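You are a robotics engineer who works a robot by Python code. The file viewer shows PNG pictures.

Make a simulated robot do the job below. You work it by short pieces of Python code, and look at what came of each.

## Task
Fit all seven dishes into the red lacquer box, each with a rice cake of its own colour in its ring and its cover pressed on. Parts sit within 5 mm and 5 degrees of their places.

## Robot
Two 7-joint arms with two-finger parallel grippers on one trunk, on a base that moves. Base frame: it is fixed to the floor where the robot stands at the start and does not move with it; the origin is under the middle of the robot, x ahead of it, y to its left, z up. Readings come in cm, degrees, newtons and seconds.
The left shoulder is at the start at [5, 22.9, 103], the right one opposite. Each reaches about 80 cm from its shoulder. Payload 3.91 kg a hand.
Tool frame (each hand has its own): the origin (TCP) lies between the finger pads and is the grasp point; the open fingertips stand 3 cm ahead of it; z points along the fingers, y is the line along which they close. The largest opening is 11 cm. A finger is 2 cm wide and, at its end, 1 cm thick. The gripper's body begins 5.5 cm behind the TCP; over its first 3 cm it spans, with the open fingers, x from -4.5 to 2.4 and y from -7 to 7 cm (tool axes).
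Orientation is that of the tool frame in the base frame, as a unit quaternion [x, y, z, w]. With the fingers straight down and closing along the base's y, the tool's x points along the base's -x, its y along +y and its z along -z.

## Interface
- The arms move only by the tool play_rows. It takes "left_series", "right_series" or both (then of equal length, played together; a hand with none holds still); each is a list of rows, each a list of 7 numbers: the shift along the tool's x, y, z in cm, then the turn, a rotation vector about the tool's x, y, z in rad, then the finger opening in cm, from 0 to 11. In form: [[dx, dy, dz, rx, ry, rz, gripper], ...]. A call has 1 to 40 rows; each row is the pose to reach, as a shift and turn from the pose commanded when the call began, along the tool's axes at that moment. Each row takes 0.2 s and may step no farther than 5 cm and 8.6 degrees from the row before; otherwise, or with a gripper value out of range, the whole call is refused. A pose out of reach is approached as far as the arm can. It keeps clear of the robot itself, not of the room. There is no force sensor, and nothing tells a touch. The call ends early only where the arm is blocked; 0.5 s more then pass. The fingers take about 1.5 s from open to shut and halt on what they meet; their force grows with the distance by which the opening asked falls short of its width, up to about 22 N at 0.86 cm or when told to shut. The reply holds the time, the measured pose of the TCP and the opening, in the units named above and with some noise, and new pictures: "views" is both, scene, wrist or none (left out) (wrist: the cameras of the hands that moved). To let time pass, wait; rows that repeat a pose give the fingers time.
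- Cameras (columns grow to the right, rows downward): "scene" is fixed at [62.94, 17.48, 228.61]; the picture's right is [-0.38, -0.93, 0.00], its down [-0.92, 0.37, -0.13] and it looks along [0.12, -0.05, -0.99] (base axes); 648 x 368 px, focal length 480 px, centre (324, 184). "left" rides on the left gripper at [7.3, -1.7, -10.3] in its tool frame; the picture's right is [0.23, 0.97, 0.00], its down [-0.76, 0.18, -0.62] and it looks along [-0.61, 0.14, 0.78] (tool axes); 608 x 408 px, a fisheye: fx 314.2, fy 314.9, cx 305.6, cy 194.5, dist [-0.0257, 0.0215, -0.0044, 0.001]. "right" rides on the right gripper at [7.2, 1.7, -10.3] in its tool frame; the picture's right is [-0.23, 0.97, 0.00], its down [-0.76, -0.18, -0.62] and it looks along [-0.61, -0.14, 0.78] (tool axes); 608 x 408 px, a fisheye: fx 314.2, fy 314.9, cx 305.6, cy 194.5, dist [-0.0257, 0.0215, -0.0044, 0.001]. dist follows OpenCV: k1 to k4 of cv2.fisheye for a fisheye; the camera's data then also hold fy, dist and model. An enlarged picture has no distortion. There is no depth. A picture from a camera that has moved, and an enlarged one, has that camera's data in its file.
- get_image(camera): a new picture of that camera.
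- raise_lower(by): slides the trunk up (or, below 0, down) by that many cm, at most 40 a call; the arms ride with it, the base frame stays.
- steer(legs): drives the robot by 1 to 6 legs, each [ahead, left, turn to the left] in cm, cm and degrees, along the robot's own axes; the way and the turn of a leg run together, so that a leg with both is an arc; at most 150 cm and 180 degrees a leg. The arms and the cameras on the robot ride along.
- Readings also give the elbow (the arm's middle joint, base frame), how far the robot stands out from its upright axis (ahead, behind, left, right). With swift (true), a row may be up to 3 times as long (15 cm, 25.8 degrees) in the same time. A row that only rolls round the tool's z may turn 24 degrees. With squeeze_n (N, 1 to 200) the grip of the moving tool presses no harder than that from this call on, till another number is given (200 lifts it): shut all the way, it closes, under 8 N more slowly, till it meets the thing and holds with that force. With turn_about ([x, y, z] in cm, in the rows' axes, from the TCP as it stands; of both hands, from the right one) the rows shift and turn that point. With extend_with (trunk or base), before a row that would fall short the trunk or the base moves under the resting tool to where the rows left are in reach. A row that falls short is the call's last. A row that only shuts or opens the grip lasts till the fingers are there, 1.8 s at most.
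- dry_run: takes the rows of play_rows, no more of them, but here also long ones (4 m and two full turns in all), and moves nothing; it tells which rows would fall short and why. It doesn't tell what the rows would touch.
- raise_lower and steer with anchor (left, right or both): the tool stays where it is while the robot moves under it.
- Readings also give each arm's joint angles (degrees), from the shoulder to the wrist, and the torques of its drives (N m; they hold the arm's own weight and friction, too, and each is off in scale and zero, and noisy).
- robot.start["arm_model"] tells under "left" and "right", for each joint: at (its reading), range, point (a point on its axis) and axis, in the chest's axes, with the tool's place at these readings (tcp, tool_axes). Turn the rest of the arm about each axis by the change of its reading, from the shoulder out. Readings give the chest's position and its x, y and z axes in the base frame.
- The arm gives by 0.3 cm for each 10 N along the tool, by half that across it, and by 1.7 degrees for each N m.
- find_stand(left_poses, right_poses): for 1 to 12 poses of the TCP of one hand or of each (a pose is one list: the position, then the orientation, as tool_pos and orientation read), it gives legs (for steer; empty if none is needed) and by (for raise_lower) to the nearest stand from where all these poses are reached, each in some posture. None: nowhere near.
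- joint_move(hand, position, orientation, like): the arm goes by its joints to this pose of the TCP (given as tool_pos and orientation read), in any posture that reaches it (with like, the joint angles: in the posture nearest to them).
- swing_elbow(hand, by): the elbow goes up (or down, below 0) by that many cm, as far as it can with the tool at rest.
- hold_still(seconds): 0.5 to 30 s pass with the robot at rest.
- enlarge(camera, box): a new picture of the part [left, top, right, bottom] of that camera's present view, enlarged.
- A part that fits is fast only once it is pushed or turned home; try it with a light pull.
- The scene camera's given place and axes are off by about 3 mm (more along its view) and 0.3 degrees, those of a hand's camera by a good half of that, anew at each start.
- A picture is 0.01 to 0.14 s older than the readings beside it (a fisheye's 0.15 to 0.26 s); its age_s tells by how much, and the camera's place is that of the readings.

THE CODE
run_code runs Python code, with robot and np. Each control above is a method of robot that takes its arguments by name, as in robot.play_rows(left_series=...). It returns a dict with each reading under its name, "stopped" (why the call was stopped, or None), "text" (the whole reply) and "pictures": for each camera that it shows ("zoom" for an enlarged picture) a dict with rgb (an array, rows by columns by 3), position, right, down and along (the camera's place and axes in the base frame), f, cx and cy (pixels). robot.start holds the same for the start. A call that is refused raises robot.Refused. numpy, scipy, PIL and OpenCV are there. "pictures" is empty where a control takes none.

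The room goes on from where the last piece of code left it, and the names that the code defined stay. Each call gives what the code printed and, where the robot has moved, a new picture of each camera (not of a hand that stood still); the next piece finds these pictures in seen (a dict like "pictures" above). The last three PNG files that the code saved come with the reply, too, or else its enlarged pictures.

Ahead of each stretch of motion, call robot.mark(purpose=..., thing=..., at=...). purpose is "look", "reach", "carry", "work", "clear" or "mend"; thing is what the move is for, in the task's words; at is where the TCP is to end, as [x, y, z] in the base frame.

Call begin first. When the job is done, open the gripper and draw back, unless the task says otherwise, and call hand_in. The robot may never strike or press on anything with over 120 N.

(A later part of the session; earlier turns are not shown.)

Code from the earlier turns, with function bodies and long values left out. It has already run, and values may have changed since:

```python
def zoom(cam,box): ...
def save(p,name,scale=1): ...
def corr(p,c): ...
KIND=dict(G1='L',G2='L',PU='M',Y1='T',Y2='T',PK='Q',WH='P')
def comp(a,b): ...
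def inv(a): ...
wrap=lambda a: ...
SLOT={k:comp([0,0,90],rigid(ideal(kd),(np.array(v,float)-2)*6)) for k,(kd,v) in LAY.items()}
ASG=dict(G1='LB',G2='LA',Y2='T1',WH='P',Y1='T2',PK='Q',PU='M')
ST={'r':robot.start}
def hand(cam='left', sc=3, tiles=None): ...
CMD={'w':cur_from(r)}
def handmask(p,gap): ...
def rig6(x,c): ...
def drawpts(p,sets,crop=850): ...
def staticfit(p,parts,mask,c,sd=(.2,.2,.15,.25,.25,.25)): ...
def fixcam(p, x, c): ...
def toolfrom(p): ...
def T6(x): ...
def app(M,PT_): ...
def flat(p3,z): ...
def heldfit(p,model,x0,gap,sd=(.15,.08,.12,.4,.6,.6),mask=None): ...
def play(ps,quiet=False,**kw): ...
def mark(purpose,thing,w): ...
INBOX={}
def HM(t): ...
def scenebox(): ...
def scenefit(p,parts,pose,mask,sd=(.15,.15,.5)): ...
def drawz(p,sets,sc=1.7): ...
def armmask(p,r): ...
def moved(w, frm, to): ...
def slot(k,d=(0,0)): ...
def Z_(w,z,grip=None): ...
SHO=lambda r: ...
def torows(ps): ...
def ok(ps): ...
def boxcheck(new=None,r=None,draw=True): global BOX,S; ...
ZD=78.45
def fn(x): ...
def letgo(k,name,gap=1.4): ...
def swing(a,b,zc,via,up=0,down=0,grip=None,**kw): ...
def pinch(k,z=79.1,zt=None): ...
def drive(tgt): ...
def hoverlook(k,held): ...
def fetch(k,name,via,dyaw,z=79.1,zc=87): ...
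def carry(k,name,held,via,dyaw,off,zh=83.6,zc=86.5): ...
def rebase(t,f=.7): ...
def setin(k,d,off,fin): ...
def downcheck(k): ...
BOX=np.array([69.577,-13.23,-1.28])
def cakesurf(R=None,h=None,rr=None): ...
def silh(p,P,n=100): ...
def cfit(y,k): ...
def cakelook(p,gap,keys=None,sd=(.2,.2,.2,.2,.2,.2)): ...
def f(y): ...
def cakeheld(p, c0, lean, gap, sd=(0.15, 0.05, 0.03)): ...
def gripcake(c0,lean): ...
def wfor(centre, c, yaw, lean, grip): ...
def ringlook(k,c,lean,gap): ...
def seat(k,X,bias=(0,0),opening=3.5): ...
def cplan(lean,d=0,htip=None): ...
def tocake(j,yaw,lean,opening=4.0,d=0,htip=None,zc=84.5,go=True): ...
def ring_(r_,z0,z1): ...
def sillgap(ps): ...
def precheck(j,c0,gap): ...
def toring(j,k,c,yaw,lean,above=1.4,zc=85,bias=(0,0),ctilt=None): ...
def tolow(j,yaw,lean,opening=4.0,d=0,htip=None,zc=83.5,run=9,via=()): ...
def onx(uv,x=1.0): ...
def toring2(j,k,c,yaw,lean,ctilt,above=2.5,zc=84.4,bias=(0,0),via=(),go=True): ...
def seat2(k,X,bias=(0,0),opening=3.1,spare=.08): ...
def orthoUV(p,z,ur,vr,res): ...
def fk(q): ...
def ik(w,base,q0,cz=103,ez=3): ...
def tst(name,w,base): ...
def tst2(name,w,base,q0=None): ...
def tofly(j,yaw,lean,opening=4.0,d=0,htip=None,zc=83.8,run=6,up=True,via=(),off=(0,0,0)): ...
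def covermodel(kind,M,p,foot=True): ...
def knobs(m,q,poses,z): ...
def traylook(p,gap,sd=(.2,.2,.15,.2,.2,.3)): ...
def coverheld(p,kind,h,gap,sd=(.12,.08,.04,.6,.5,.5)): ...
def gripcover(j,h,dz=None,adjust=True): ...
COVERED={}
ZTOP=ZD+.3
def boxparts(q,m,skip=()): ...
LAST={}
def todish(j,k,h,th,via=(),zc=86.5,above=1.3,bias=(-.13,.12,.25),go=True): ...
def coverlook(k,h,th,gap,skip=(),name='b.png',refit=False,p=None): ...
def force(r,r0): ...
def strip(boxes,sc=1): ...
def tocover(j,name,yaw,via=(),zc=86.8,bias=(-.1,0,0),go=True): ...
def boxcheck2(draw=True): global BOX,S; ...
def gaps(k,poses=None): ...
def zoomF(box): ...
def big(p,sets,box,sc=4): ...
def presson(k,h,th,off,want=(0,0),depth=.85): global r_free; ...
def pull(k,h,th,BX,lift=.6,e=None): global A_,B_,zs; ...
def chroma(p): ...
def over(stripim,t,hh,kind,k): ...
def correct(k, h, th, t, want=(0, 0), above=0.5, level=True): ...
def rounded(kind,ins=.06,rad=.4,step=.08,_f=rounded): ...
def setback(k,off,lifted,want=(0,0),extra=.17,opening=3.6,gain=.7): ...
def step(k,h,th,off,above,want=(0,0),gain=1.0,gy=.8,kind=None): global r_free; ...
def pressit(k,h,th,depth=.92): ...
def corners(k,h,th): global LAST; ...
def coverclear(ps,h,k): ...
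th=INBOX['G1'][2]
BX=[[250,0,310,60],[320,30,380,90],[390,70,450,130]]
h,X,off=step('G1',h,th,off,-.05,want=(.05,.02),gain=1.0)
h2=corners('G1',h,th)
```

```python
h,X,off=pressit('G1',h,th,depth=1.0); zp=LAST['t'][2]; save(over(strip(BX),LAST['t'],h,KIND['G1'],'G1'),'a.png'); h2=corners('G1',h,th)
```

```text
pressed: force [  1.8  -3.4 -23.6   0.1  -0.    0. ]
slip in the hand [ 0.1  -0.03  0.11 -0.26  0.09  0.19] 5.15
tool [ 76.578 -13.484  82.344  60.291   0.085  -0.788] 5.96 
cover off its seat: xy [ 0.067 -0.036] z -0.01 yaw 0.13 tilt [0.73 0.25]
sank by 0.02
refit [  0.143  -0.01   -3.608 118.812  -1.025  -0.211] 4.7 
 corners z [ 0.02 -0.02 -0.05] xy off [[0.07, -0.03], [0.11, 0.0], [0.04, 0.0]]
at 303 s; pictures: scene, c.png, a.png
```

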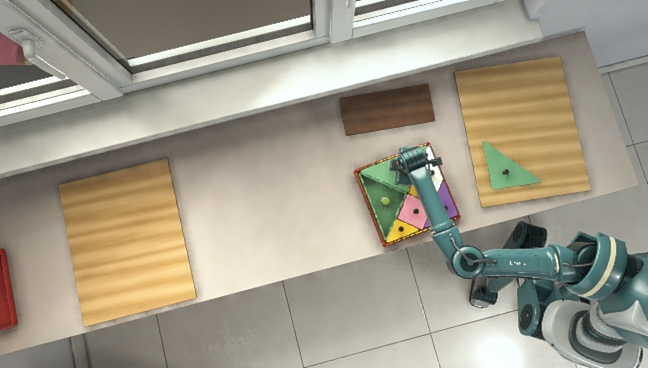

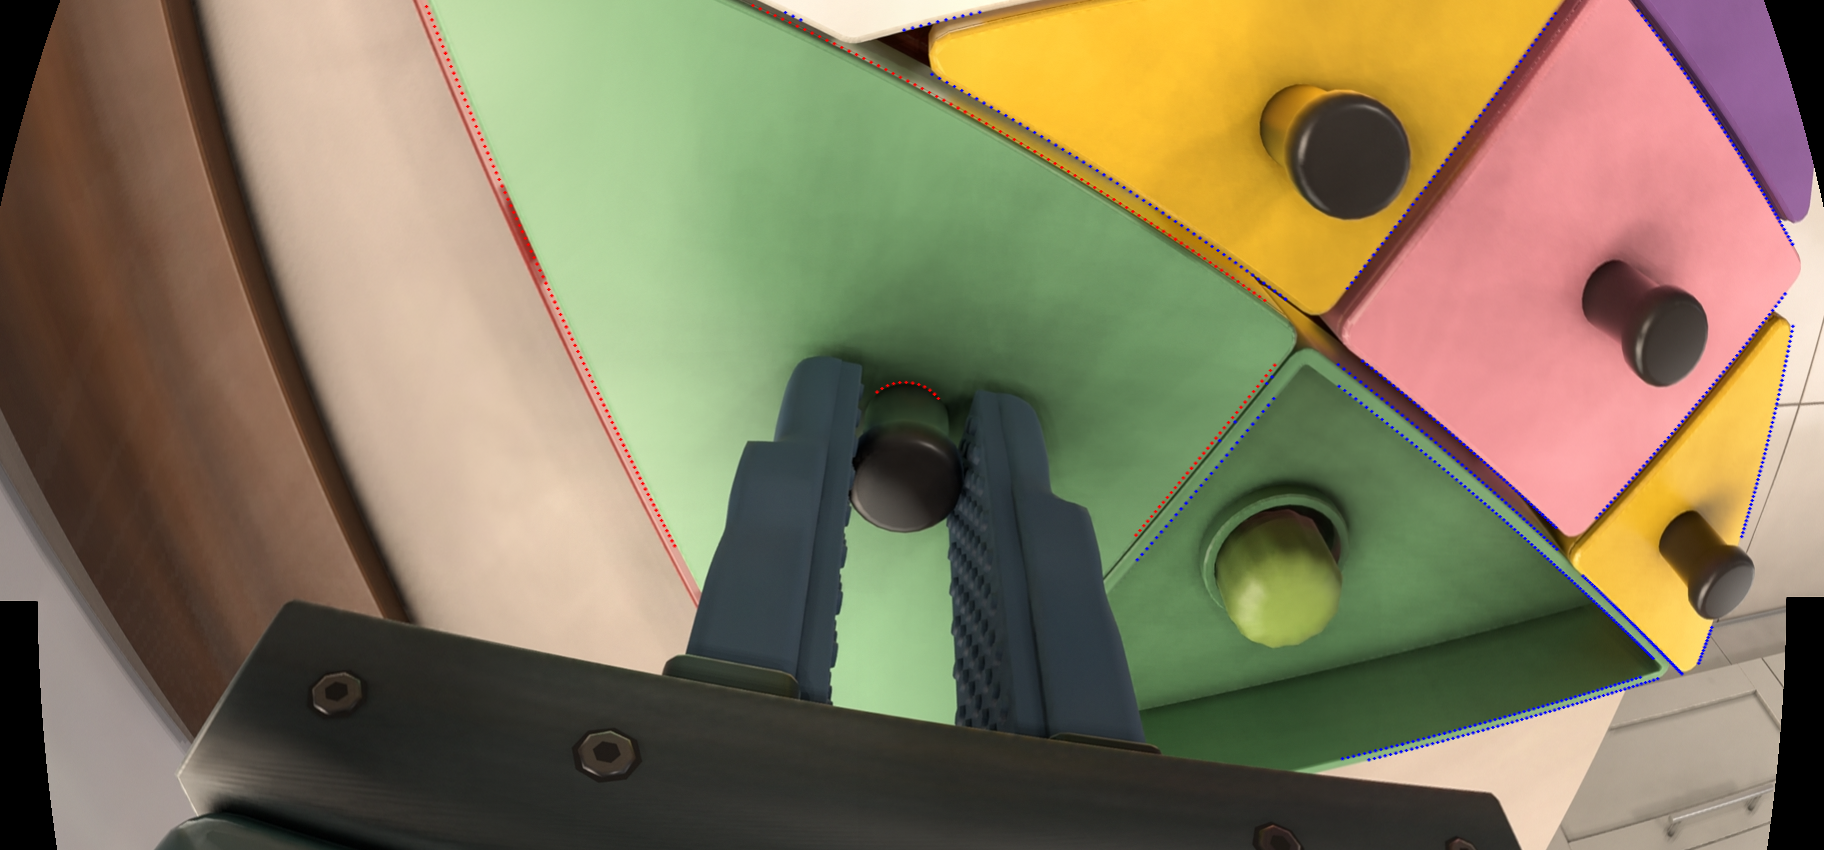

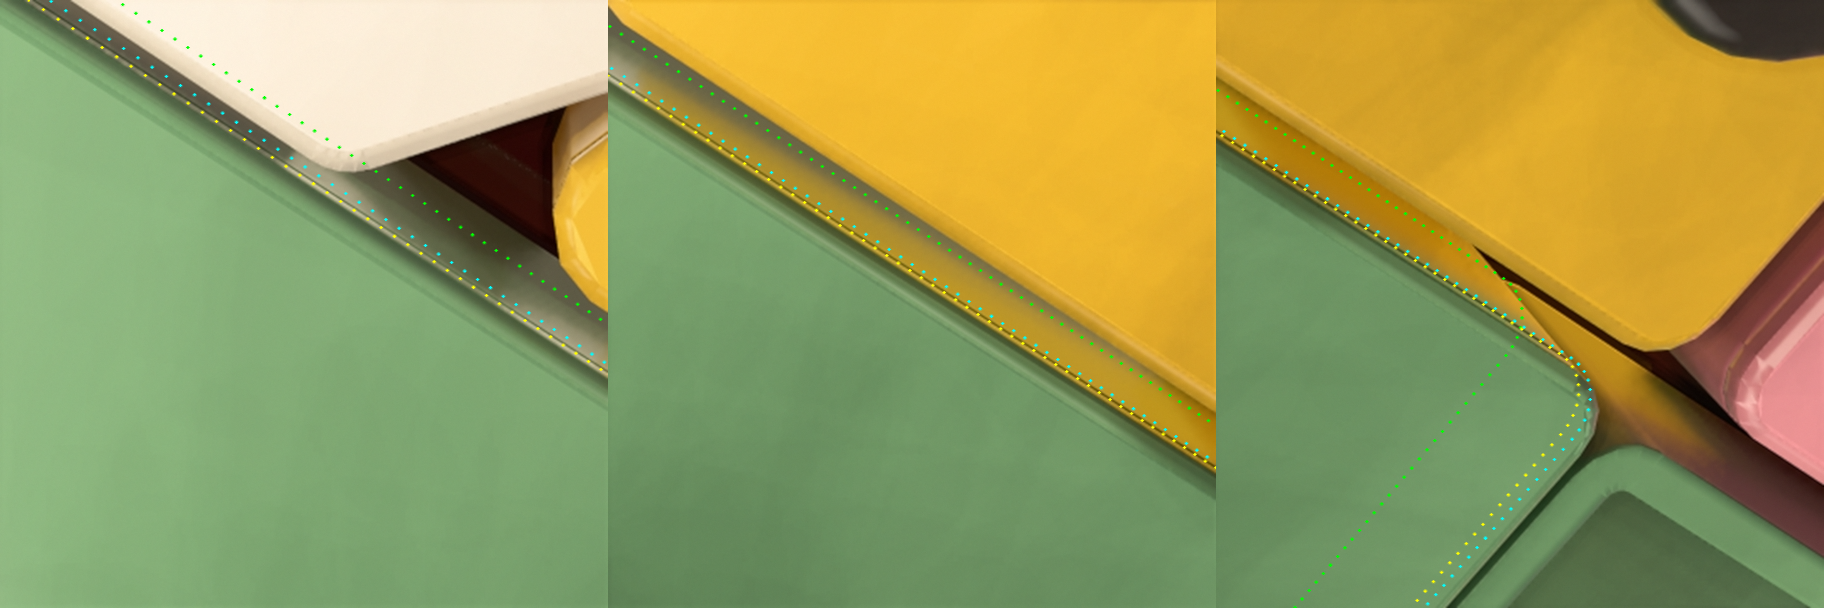

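```python
h,X,off=pull('G1',h,th,BX,lift=.62,e=-.45); lifted=LAST['t'][2]-zp; h2=corners('G1',h,th)
```

```text
force [-1.4 -0.1  1.   0.2  0.  -0. ]
slip in the hand [ 0.02  0.03  0.13 -0.1  -0.3  -0.01] 3.37
tool [ 76.661 -13.467  83.025  60.201  -0.334  -0.467] 5.88 
cover off its seat: xy [ 0.12  -0.031] z 0.67 yaw 0.04 tilt [0.25 0.46]
lifted by 0.68
refit [  0.155  -0.01   -3.486 118.813  -0.896  -0.323] 3.9 
 corners z [0.86 0.77 0.7 ] xy off [[0.13, -0.01], [0.15, 0.01], [0.11, 0.01]]
at 305 s; pictures: scene, left, a.png, b.png
```

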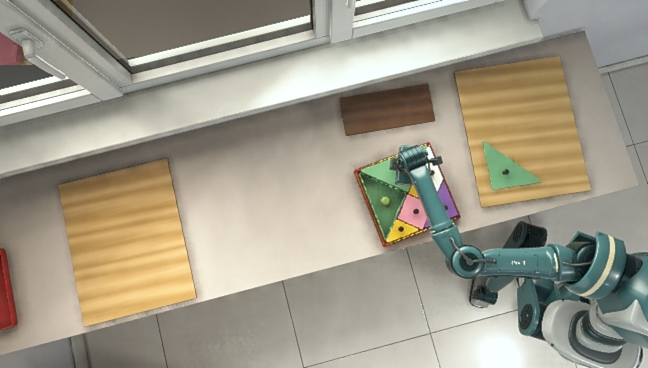

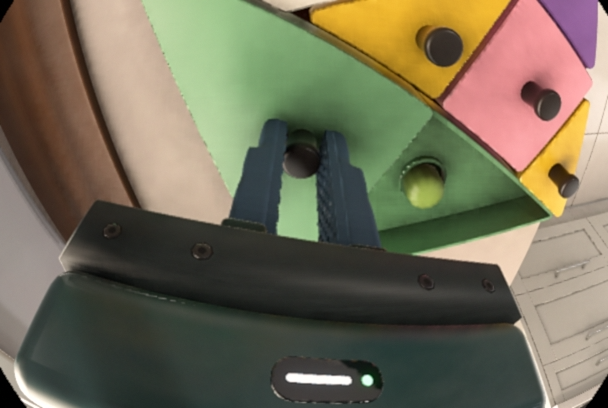

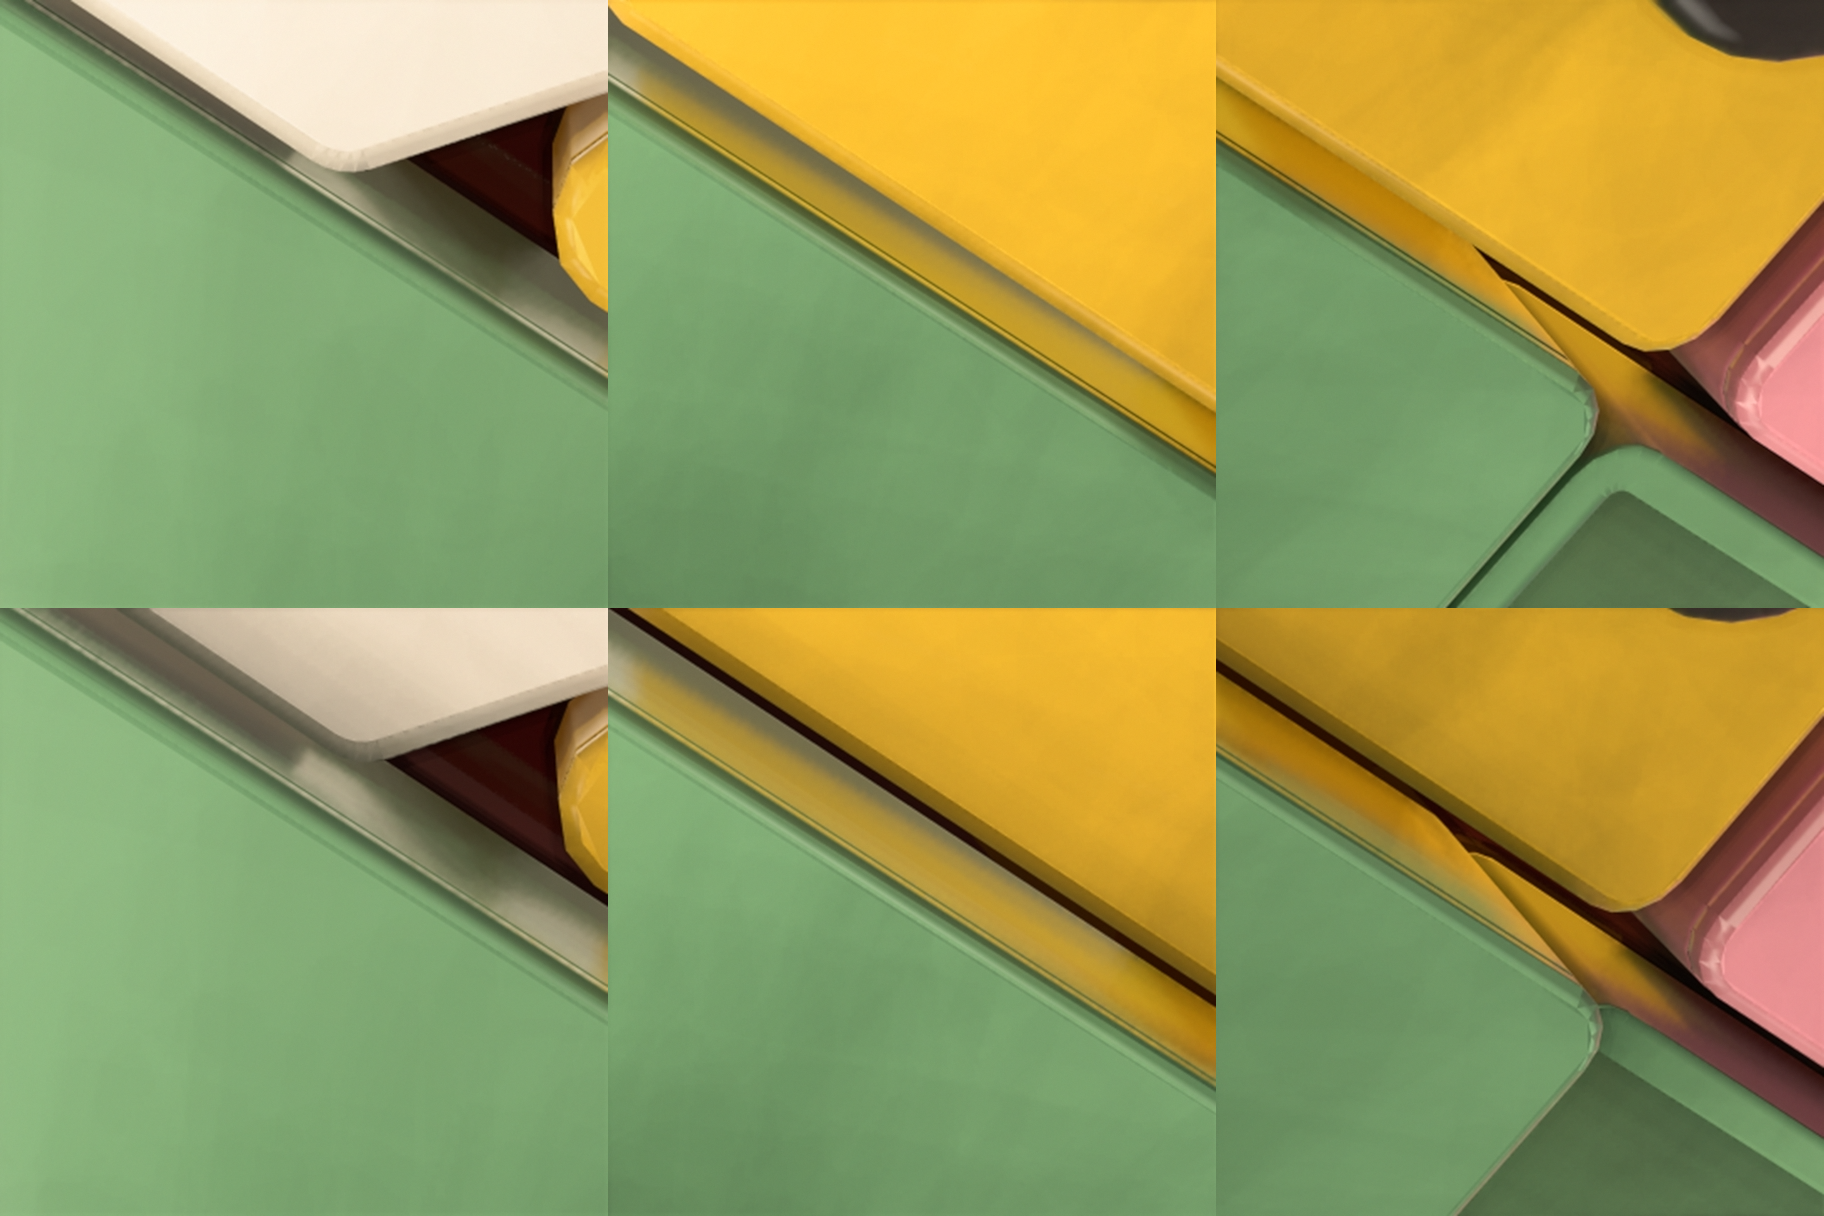

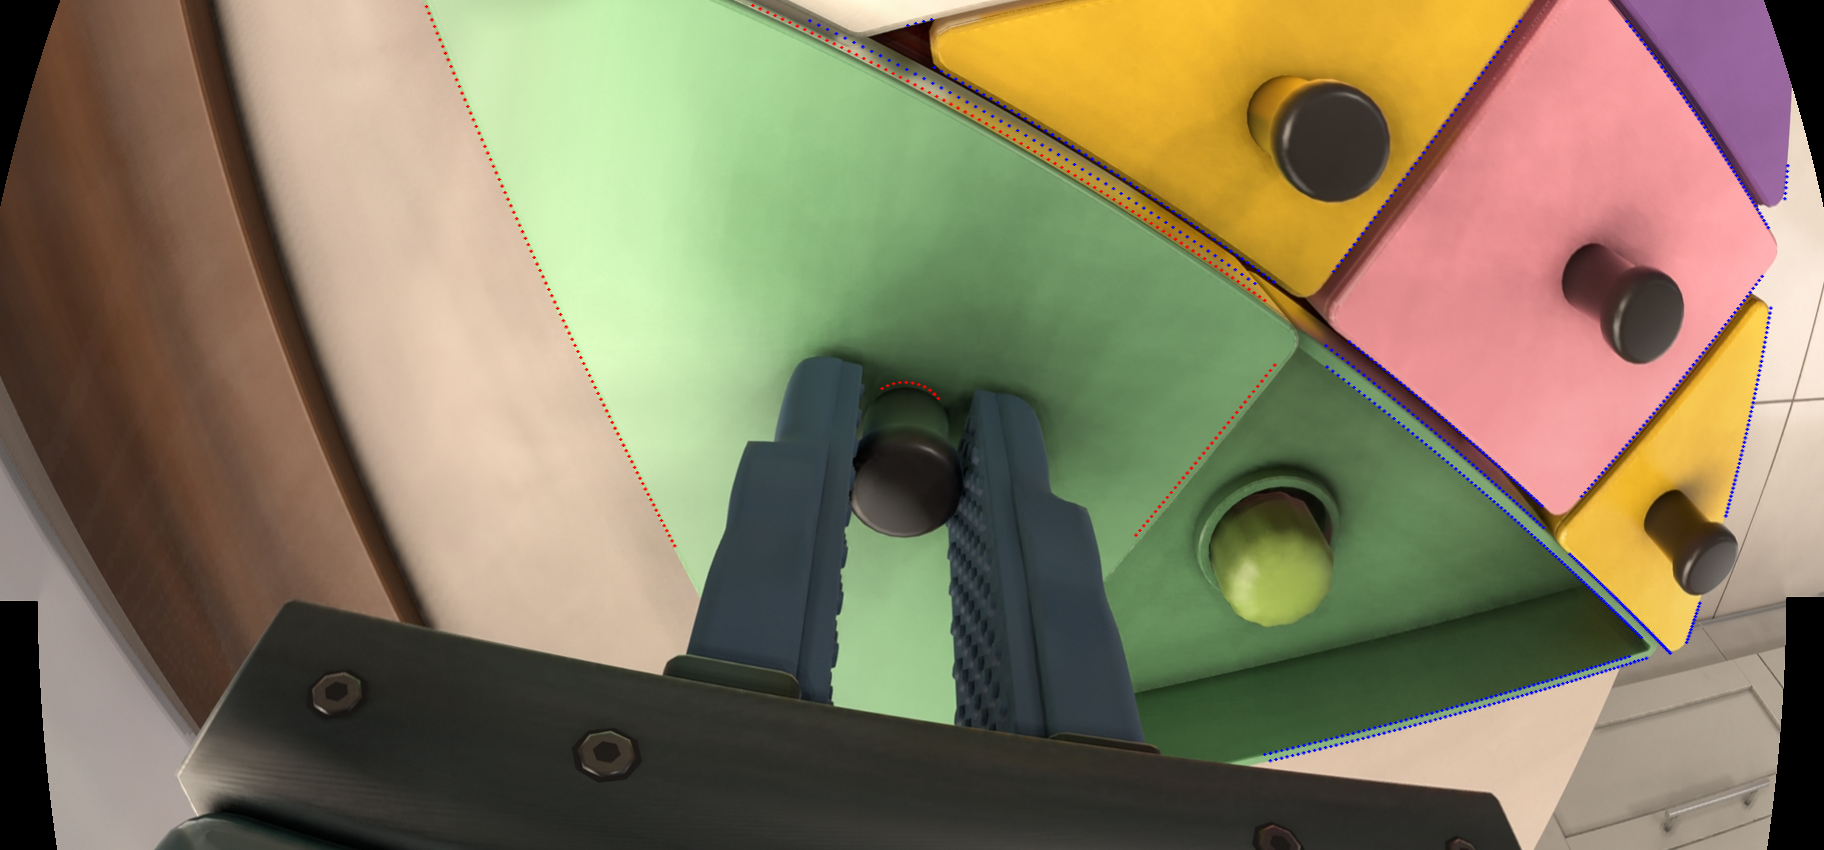

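```python
setback('G1',off,lifted+.1,want=(.11,-.06),extra=.17)
p=hand(); q=corr(p,'left'); m=handmask(p,3.55); knobs(m,q,[INBOX[i] for i in COVERED],ZTOP)
save(strip(BX),'a.png')
```

```text
force [-0.4  0.  -1.1  0.2  0.1 -0.1] let go at [ 76.71 -13.54  82.17] seat z 82.25 gap 3.64
at 306 s; pictures: scene, left, a.png
```

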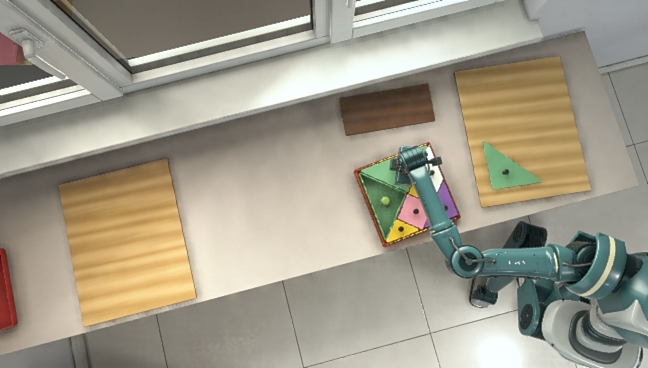

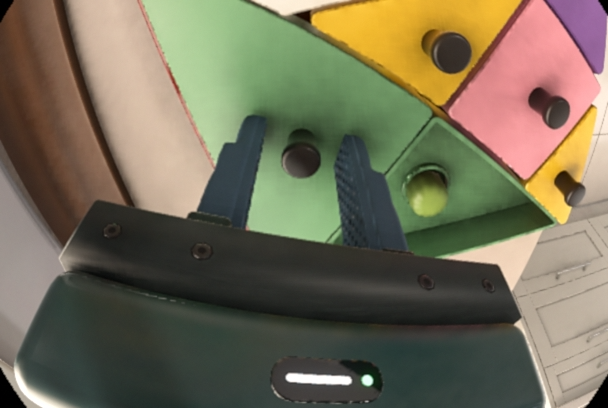

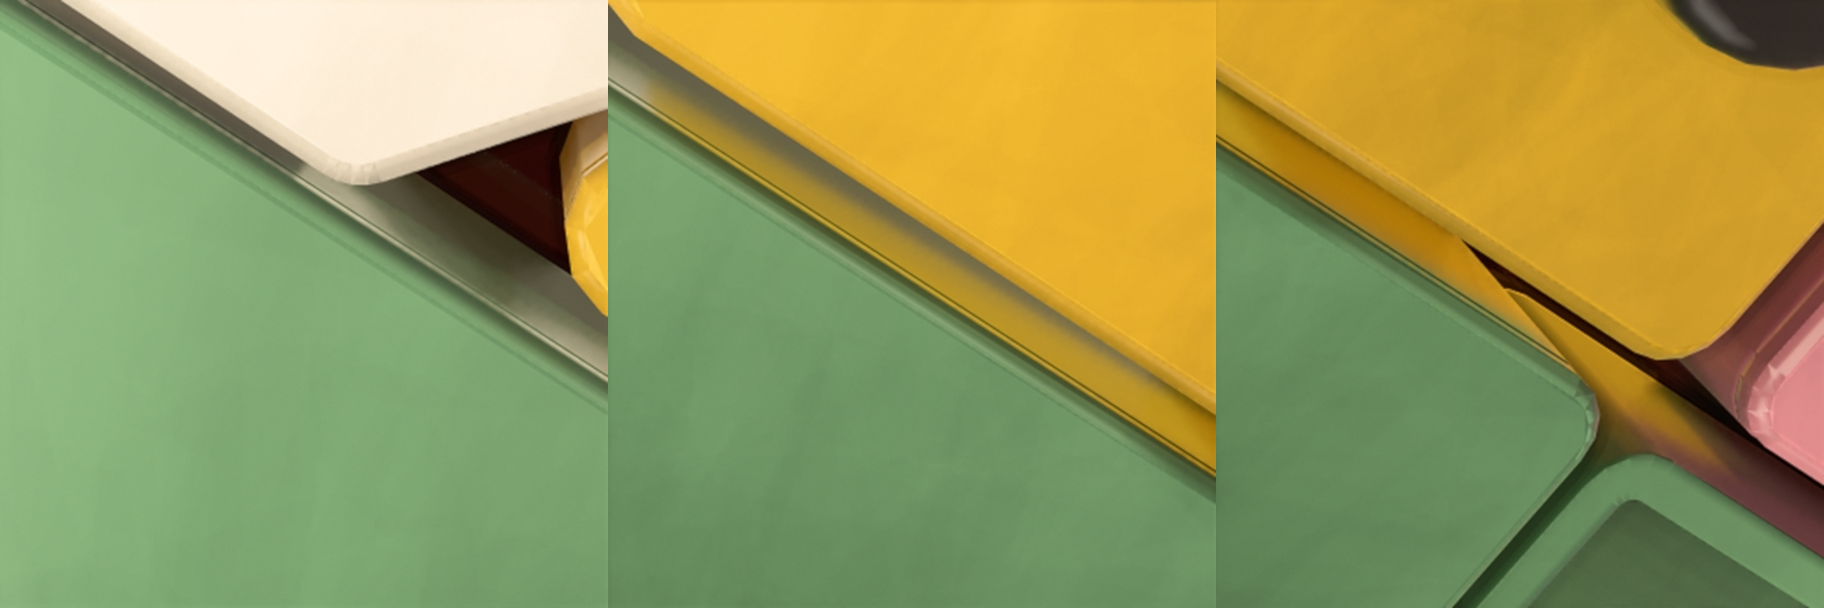

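```python
INBOX['G1']=INBOX['G1']+[.14,-.08,0]
w=CMD['w'].copy(); tgt=np.r_[np.r_[INBOX['Y2'][:2]+[0,-.1],ZTOP+3.75]+(-.35,.03,.25),40,0,3.6]
ps=swing(w,tgt,86,[],up=2.0,down=2.0,v=4.0,acc=1.1,vend=.3,dec=.7); print(ps.round(1)); assert ok(ps)
mark('mend','yellow dish',tgt); r=play(ps)
def boxlook(gap,skip=(),name='b.png'):
    p=hand(); q=corr(p,'left'); m=handmask(p,gap); knobs(m,q,[INBOX[i] for i in COVERED],ZTOP)
    cc=np.r_[CMD['w'][:2],ZD]; x,v,bg,Ps=staticfit(q,boxparts(q,m,skip),m,cc,sd=(.2,.2,.15,.2,.2,.3)); qq=fixcam(q,x,cc); t=toolfrom(qq)
    print('tool',t,round(v,2)); sets=[(Ps,(0,0,255))]; out={}
    for k in skip:
        M=T6(flat(INBOX[k],ZTOP)); P,T=covermodel(KIND[k],M,qq,False); o=P[:,2]>-.1; P,T=app(M,(P[o],T[o]))
        c=np.r_[INBOX[k][:2],ZTOP]; x2,v2,bg2,P2=staticfit(qq,[(P,T)],m,c,sd=(.2,.2,.01,.02,.02,.6))
        A=rig6(x2,c)(np.array([c,c+[1,0,0]]),np.array([[1.,0,0]]*2))[0]; pose=np.r_[A[0,:2],INBOX[k][2]+np.degrees(np.arctan2(*(A[1]-A[0])[[1,0]]))]
        e=comp(inv(BOX),pose)-SLOT[ASG[k]]; e[2]=wrap(e[2]); print(k,pose,'moved',(pose-INBOX[k]).round(2),'off slot',e.round(2),round(v2,1)); sets.append((P2,(255,0,0))); out[k]=pose
    save(drawpts(qq,sets),name); LAST.update(p=p,qq=qq,t=t); return t,out
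t,out=boxlook(r['left_finger_gap'],skip=('Y2','G1'))
```

```text
[[ 76.4 -13.4  83.   60.1   0.    3.6]
 [ 76.4 -13.4  84.6  60.1   0.    3.6]
 [ 74.6 -12.7  86.   58.    0.    3.6]
 [ 71.2 -11.3  86.   53.8   0.    3.6]
 [ 67.8  -9.9  86.   49.7   0.    3.6]
 [ 64.5  -8.5  86.   45.7   0.    3.6]
 [ 61.8  -7.4  86.   42.5   0.    3.6]
 [ 59.9  -6.6  85.5  40.2   0.    3.6]
 [ 59.7  -6.6  84.   40.    0.    3.6]
 [ 59.7  -6.6  83.   40.    0.    3.6]
 [ 59.7  -6.6  82.8  40.    0.    3.6]]
t 308.8 stopped None tcp [60.08 -6.66 82.39] yaw/lean/roll [39.88  0.27 -0.59] gap 3.64 
 q [96.2, 146.0, -89.8, 92.8, -94.5, 93.4, -149.6] elbow [30.68, -13.6, 99.63] base [16.05, -57.35, -43.7] uv [ 23.33 -54.79] chest z 102.22
 cmd [59.73 -6.56 82.75 40.    0.    3.6 ] err [ 0.35 -0.1  -0.36]
tool [60.038 -6.545 82.378 40.004 -0.216 -0.826] 6.57
Y2 [60.184 -6.409 -1.62 ] moved [ 0.11  0.08 -0.38] off slot [-0.05  0.6  -0.37] 6.2
G1 [ 76.761 -13.765 179.623] moved [-0.01 -0.31  0.72] off slot [ 0.14 -0.39  0.88] 6.2
at 309 s; pictures: scene, left, b.png
```

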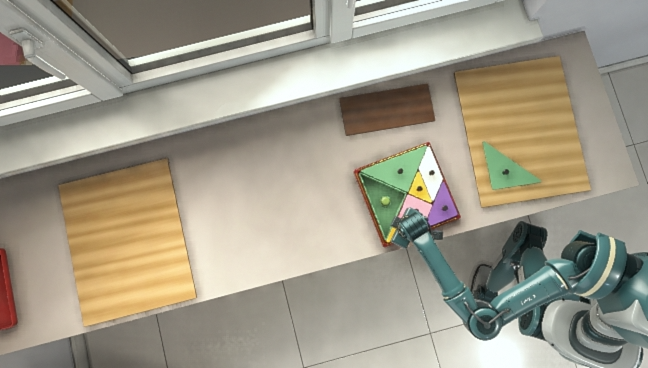

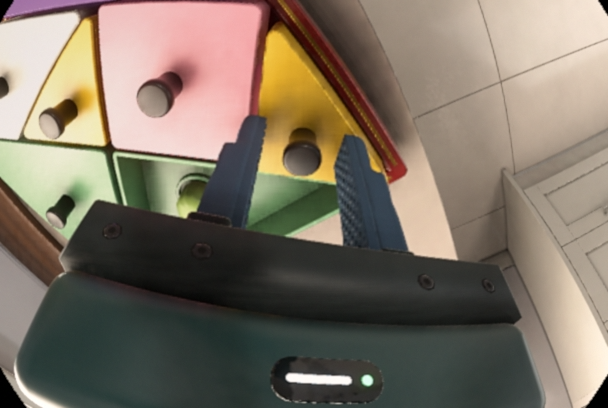

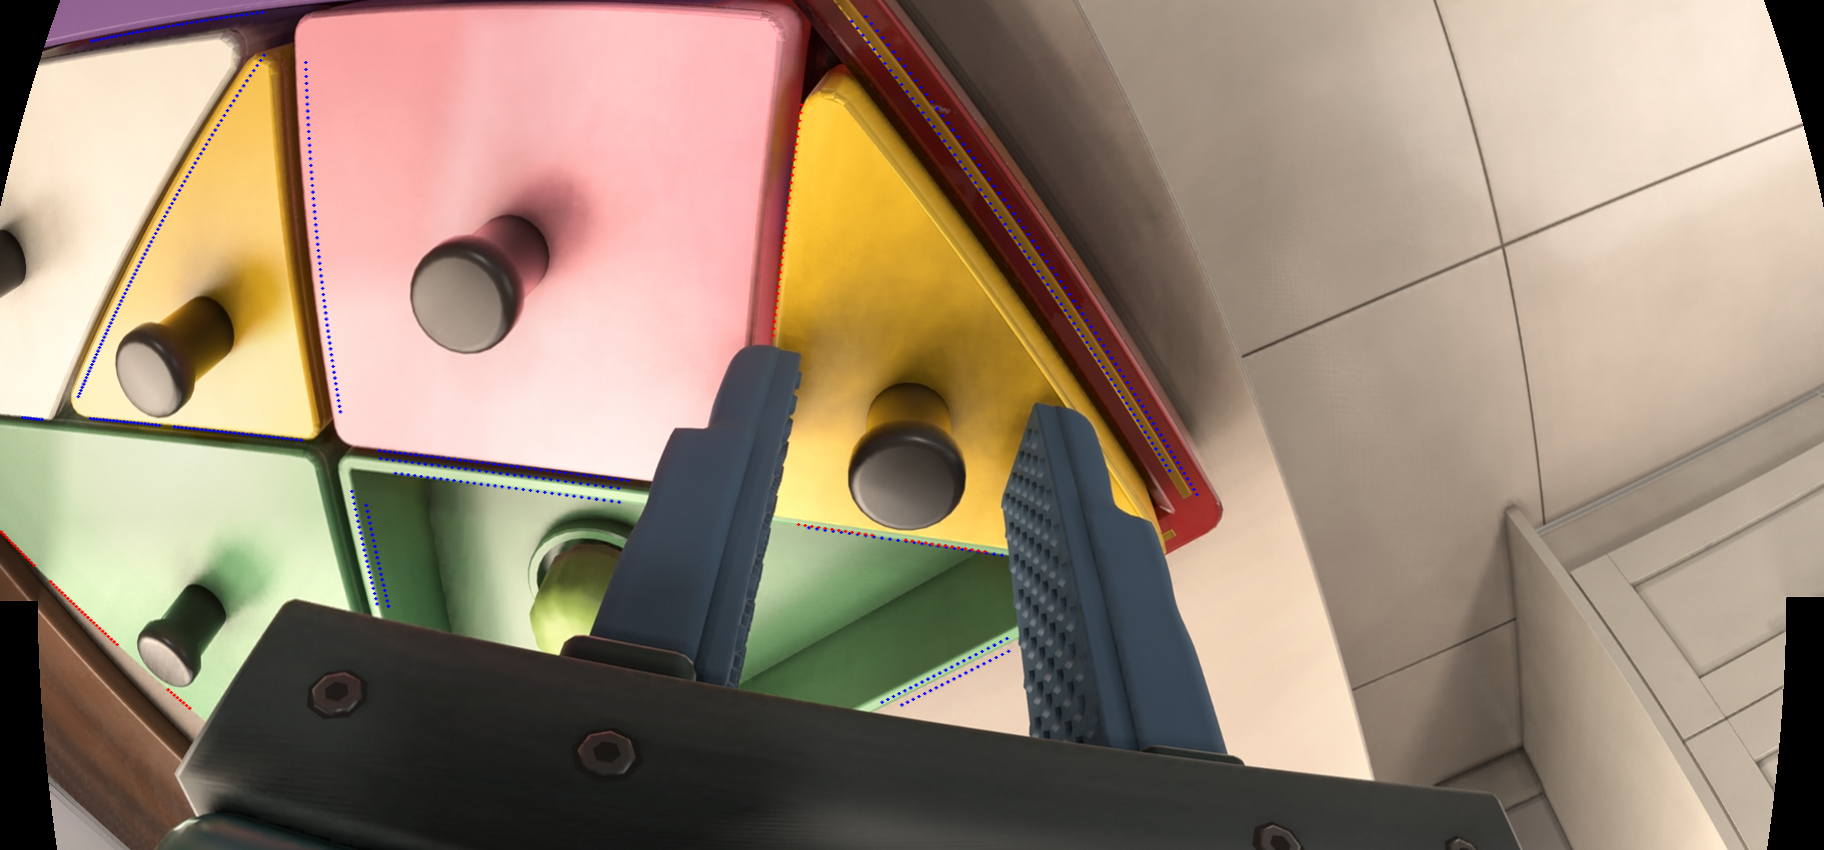

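```python
def boxlook(gap,skip=(),name='b.png',p=None,starts=None):
    p=p or hand(); q0=corr(p,'left'); cc=np.r_[CMD['w'][:2],ZD]; best=None
    for s in (starts or [(0,0)]):
        q=fixcam(q0,np.r_[s,0,0,0,0.],cc); m=handmask(p,gap); knobs(m,q,[INBOX[i] for i in COVERED],ZTOP)
        x,v,bg,Ps=staticfit(q,boxparts(q,m,[k for k in skip]),m,cc,sd=(.2,.2,.15,.2,.2,.3)); qq=fixcam(q,x,cc); t=toolfrom(qq); print(s,'tool',t,round(v,2))
        if best is None or v>best[0]: best=(v,qq,t,Ps,m,q)
    v,qq,t,Ps,m,q=best; sets=[(Ps,(0,0,255))]; out={}; im=drawpts(q,sets); sets=[]
    for k in skip:
        M=T6(flat(INBOX[k],ZTOP)); P,T=covermodel(KIND[k],M,qq,False); o=P[:,2]>-.1; P,T=app(M,(P[o],T[o]))
        c=np.r_[INBOX[k][:2],ZTOP]; x2,v2,bg2,P2=staticfit(qq,[(P,T)],m,c,sd=(.2,.2,.01,.02,.02,.6))
        A=rig6(x2,c)(np.array([c,c+[1,0,0]]),np.array([[1.,0,0]]*2))[0]; pose=np.r_[A[0,:2],INBOX[k][2]+np.degrees(np.arctan2(*(A[1]-A[0])[[1,0]]))]
        e=comp(inv(BOX),pose)-SLOT[ASG[k]]; e[2]=wrap(e[2]); print(k,pose,'moved',(pose-INBOX[k]).round(2),'off slot',e.round(2),round(v2,1)); sets.append((P2,(255,0,0))); out[k]=pose
    save(drawpts(dict(qq,rgb=im),sets),name); LAST.update(p=p,qq=qq,t=t); return t,out
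t,out=boxlook(3.64,skip=('Y2','G1'),p=LAST['p'],starts=[(0,0),(.15,-.15),(-.15,.15)])
```

```text
(0, 0) tool [60.039 -6.544 82.377 40.    -0.227 -0.831] 6.57
(0.15, -0.15) tool [60.038 -6.544 82.376 39.999 -0.216 -0.834] 6.56
(-0.15, 0.15) tool [60.039 -6.543 82.377 39.996 -0.225 -0.833] 6.56
Y2 [60.182 -6.407 -1.601] moved [ 0.1   0.08 -0.36] off slot [-0.05  0.6  -0.35] 6.2
G1 [ 76.757 -13.767 179.638] moved [-0.01 -0.31  0.73] off slot [ 0.14 -0.39  0.89] 6.2
at 309 s; pictures: b.png
```

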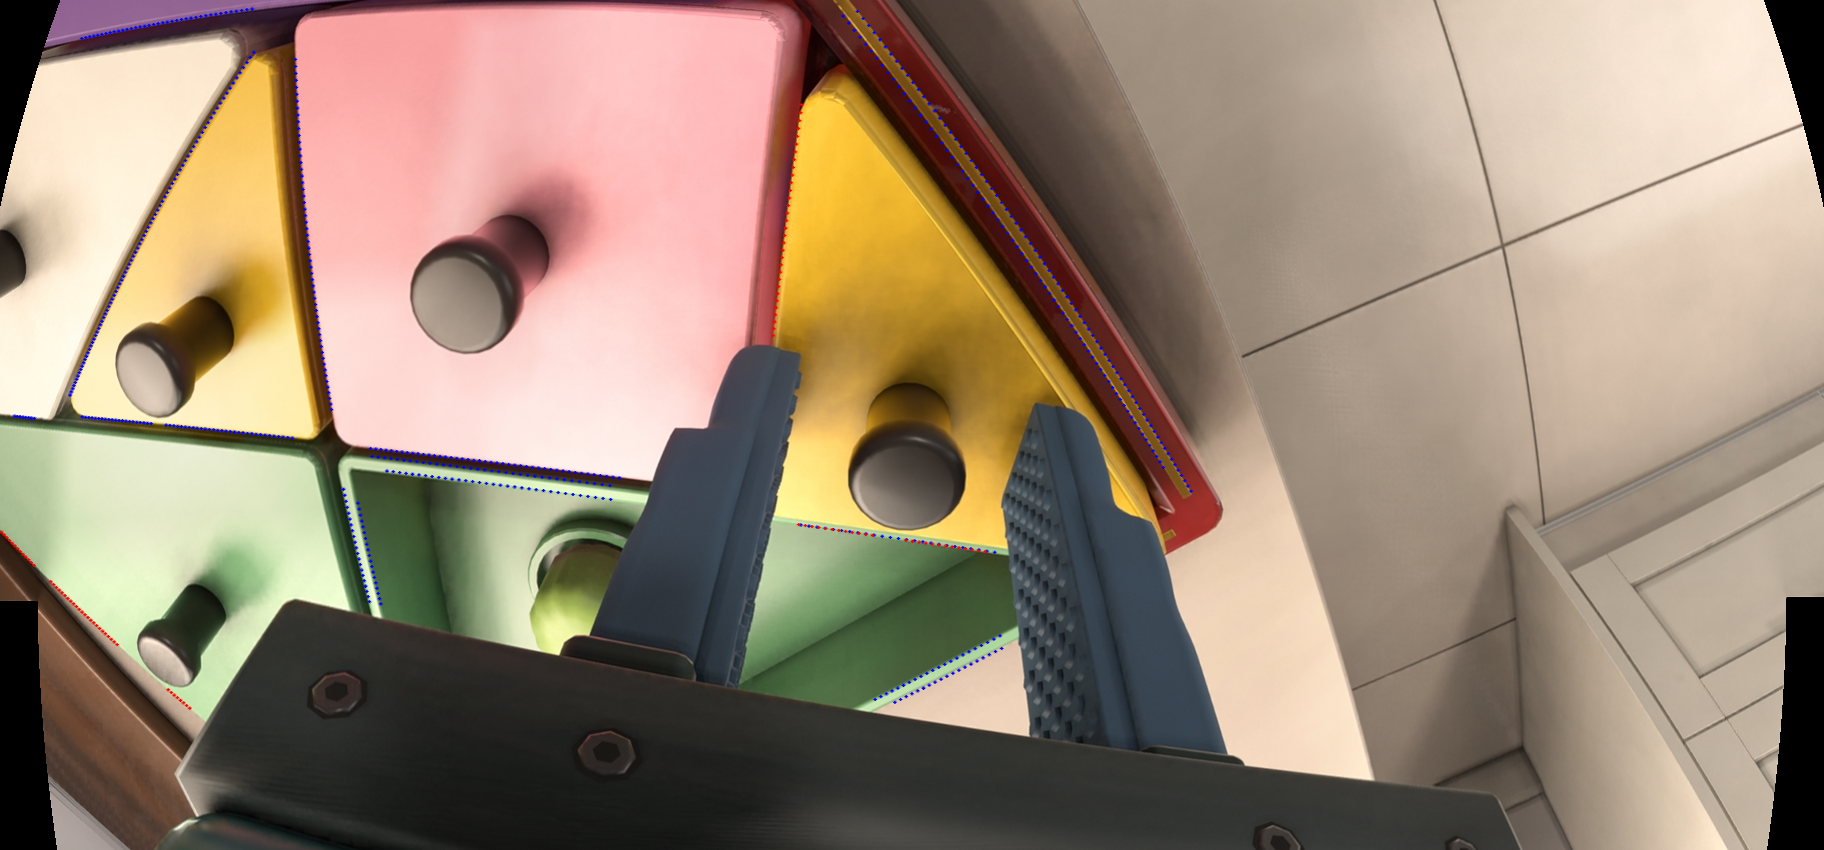

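```python
r_free=ST['r']; w=CMD['w'].copy(); d=np.array([.02,-.40,0,0,0,0])
mark('mend','yellow dish',w+d)
r=play([Z_(w,w[2],0)],quiet=True,squeeze_n=12); w=CMD['w'].copy()
r=play([Z_(w+.2*d,w[2]+.18),Z_(w+.75*d,w[2]+.2),Z_(w+d,w[2]+.08),Z_(w+d,w[2]-.02)]); print(force(r,r_free))
old=INBOX['Y2'].copy(); INBOX['Y2']=old+[.02,-.36,0]
t,out=boxlook(r['left_finger_gap'],skip=('Y2','G1'))
```

```text
t 311.2 stopped None tcp [60.08 -6.95 82.41] yaw/lean/roll [40.24  0.27 -0.59] gap 1.68 
 q [96.1, 146.1, -89.9, 93.6, -94.4, 93.4, -148.8] elbow [30.74, -13.32, 99.63] base [16.05, -57.35, -43.7] uv [ 23.33 -54.79] chest z 102.22
 cmd [59.75 -6.96 82.73 40.    0.    0.  ] err [ 0.33  0.01 -0.32]
[ 2.4  0.5 -0.3 -0.3  0.1  0. ]
(0, 0) tool [59.983 -6.918 82.395 40.059  0.102 -0.755] 6.46
Y2 [60.275 -6.919 -1.306] moved [ 0.18 -0.07 -0.07] off slot [ 0.05  0.09 -0.05] 5.9
G1 [ 76.836 -13.722 179.309] moved [ 0.06 -0.27  0.4 ] off slot [ 0.22 -0.35  0.56] 6.3
at 311 s; pictures: scene, left, b.png
```

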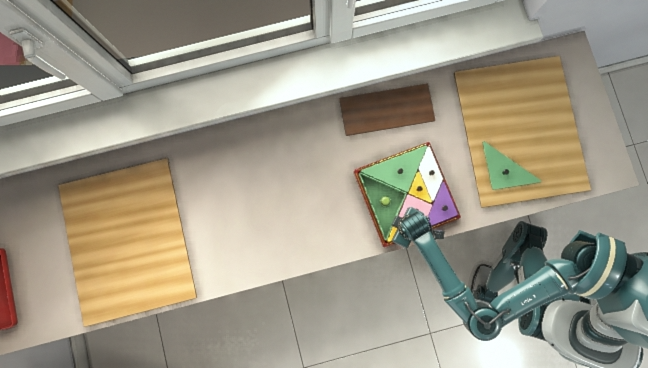

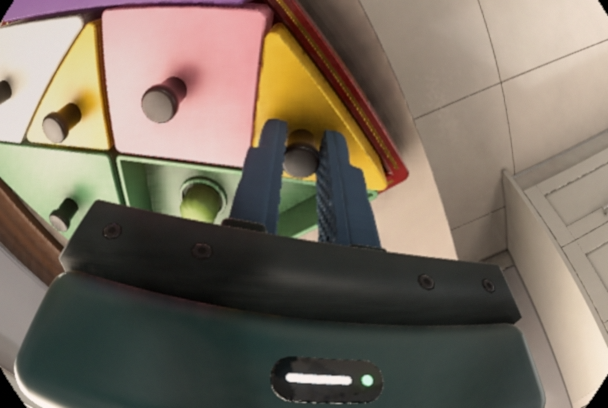

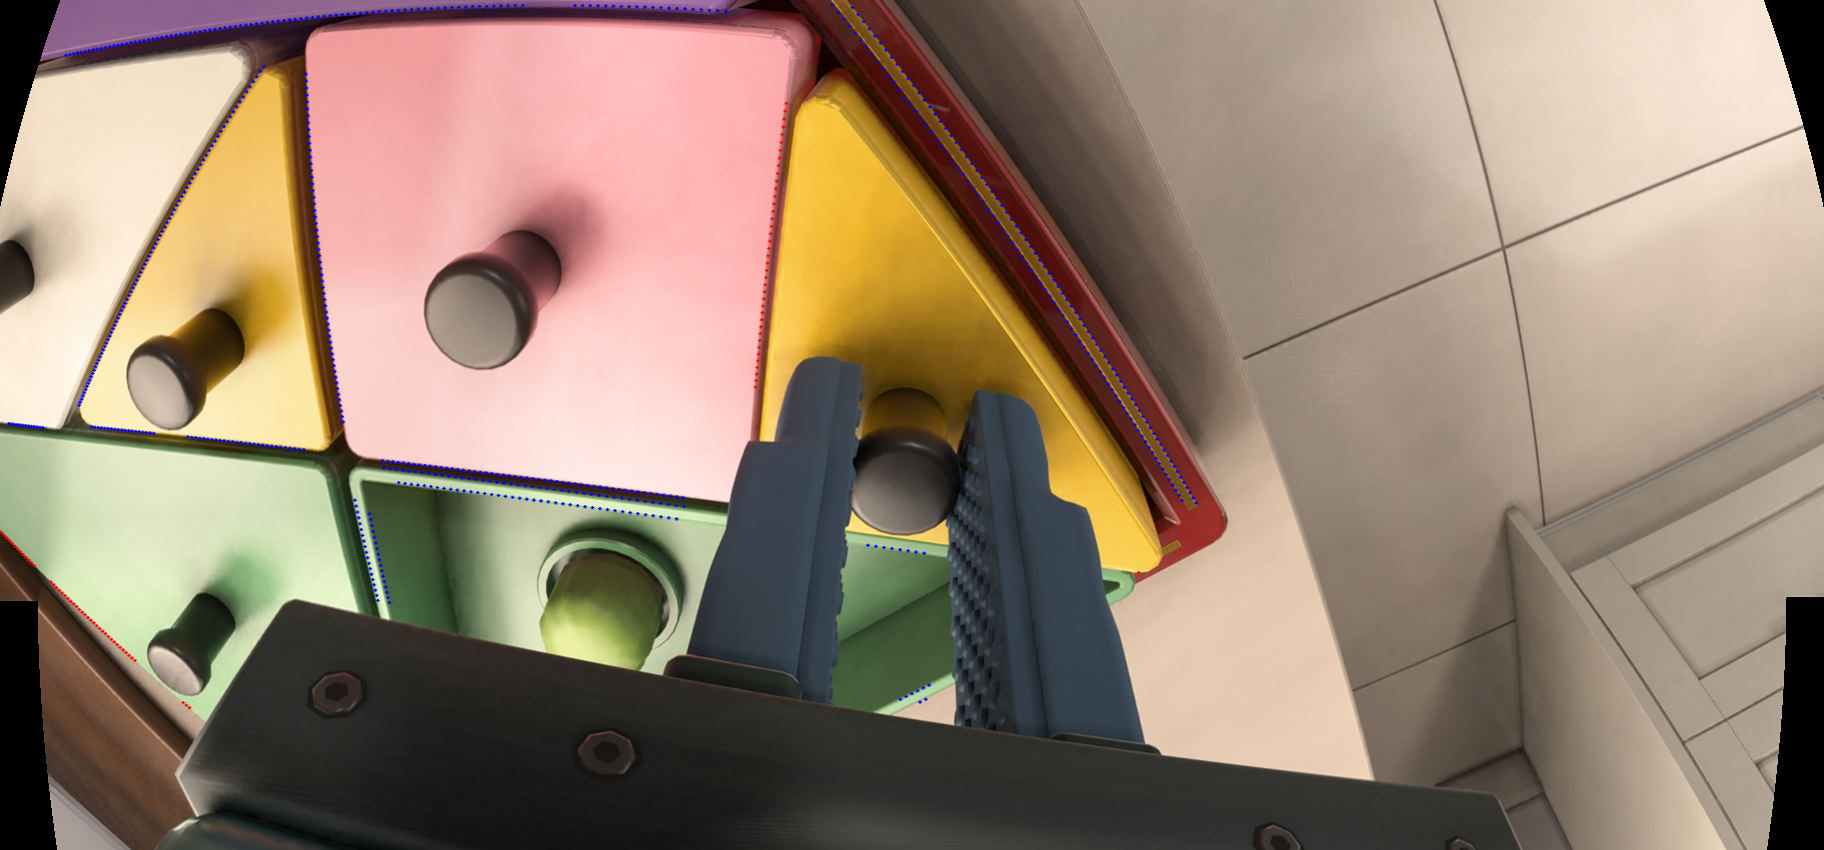

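```python
w=CMD['w'].copy(); mark('clear','yellow dish',Z_(w,86))
A_=zoom('left',[240,100,360,220])['rgb']
r=play([Z_(w,w[2],3.6)],squeeze_n=6)
B_=zoom('left',[240,100,360,220])['rgb']; save(np.hstack([A_,B_]),'a.png')
INBOX['Y2']=np.array([60.08,-6.82,-1.24])
tocover('Gn','green',3,via=[],zc=86.2,bias=(-.2,.08,.3),go=False)
```

```text
t 312.0 stopped None tcp [60.1  -6.96 82.41] yaw/lean/roll [39.63  0.24 -0.69] gap 3.59 
 q [96.1, 146.0, -89.9, 93.6, -94.4, 93.3, -149.3] elbow [30.68, -13.18, 99.44] base [16.05, -57.35, -43.7] uv [ 23.33 -54.79] chest z 102.22
 cmd [59.75 -6.96 82.73 40.    0.    3.6 ] err [ 0.35 -0.   -0.32]
to [ 63.88 -45.25  79.12   3.     0.     3.8 ] 16 rows; sill 29.6
[[ 59.7  -7.   85.1  40.    0.    3.6]
 [ 60.   -9.1  86.2  37.9   0.    3.6]
 [ 60.4 -13.   86.2  34.1   0.    3.6]
 [ 60.9 -17.3  86.2  30.    0.    3.7]
 [ 61.3 -21.5  86.2  25.9   0.    3.7]
 [ 63.1 -38.5  86.2   9.5   0.    3.8]
 [ 63.6 -42.2  86.1   5.9   0.    3.8]
 [ 63.8 -44.7  84.4   3.6   0.    3.8]
 [ 63.9 -45.2  82.1   3.    0.    3.8]
 [ 63.9 -45.2  80.4   3.    0.    3.8]
 [ 63.9 -45.2  79.4   3.    0.    3.8]]
at 312 s; pictures: scene, left, a.png
```

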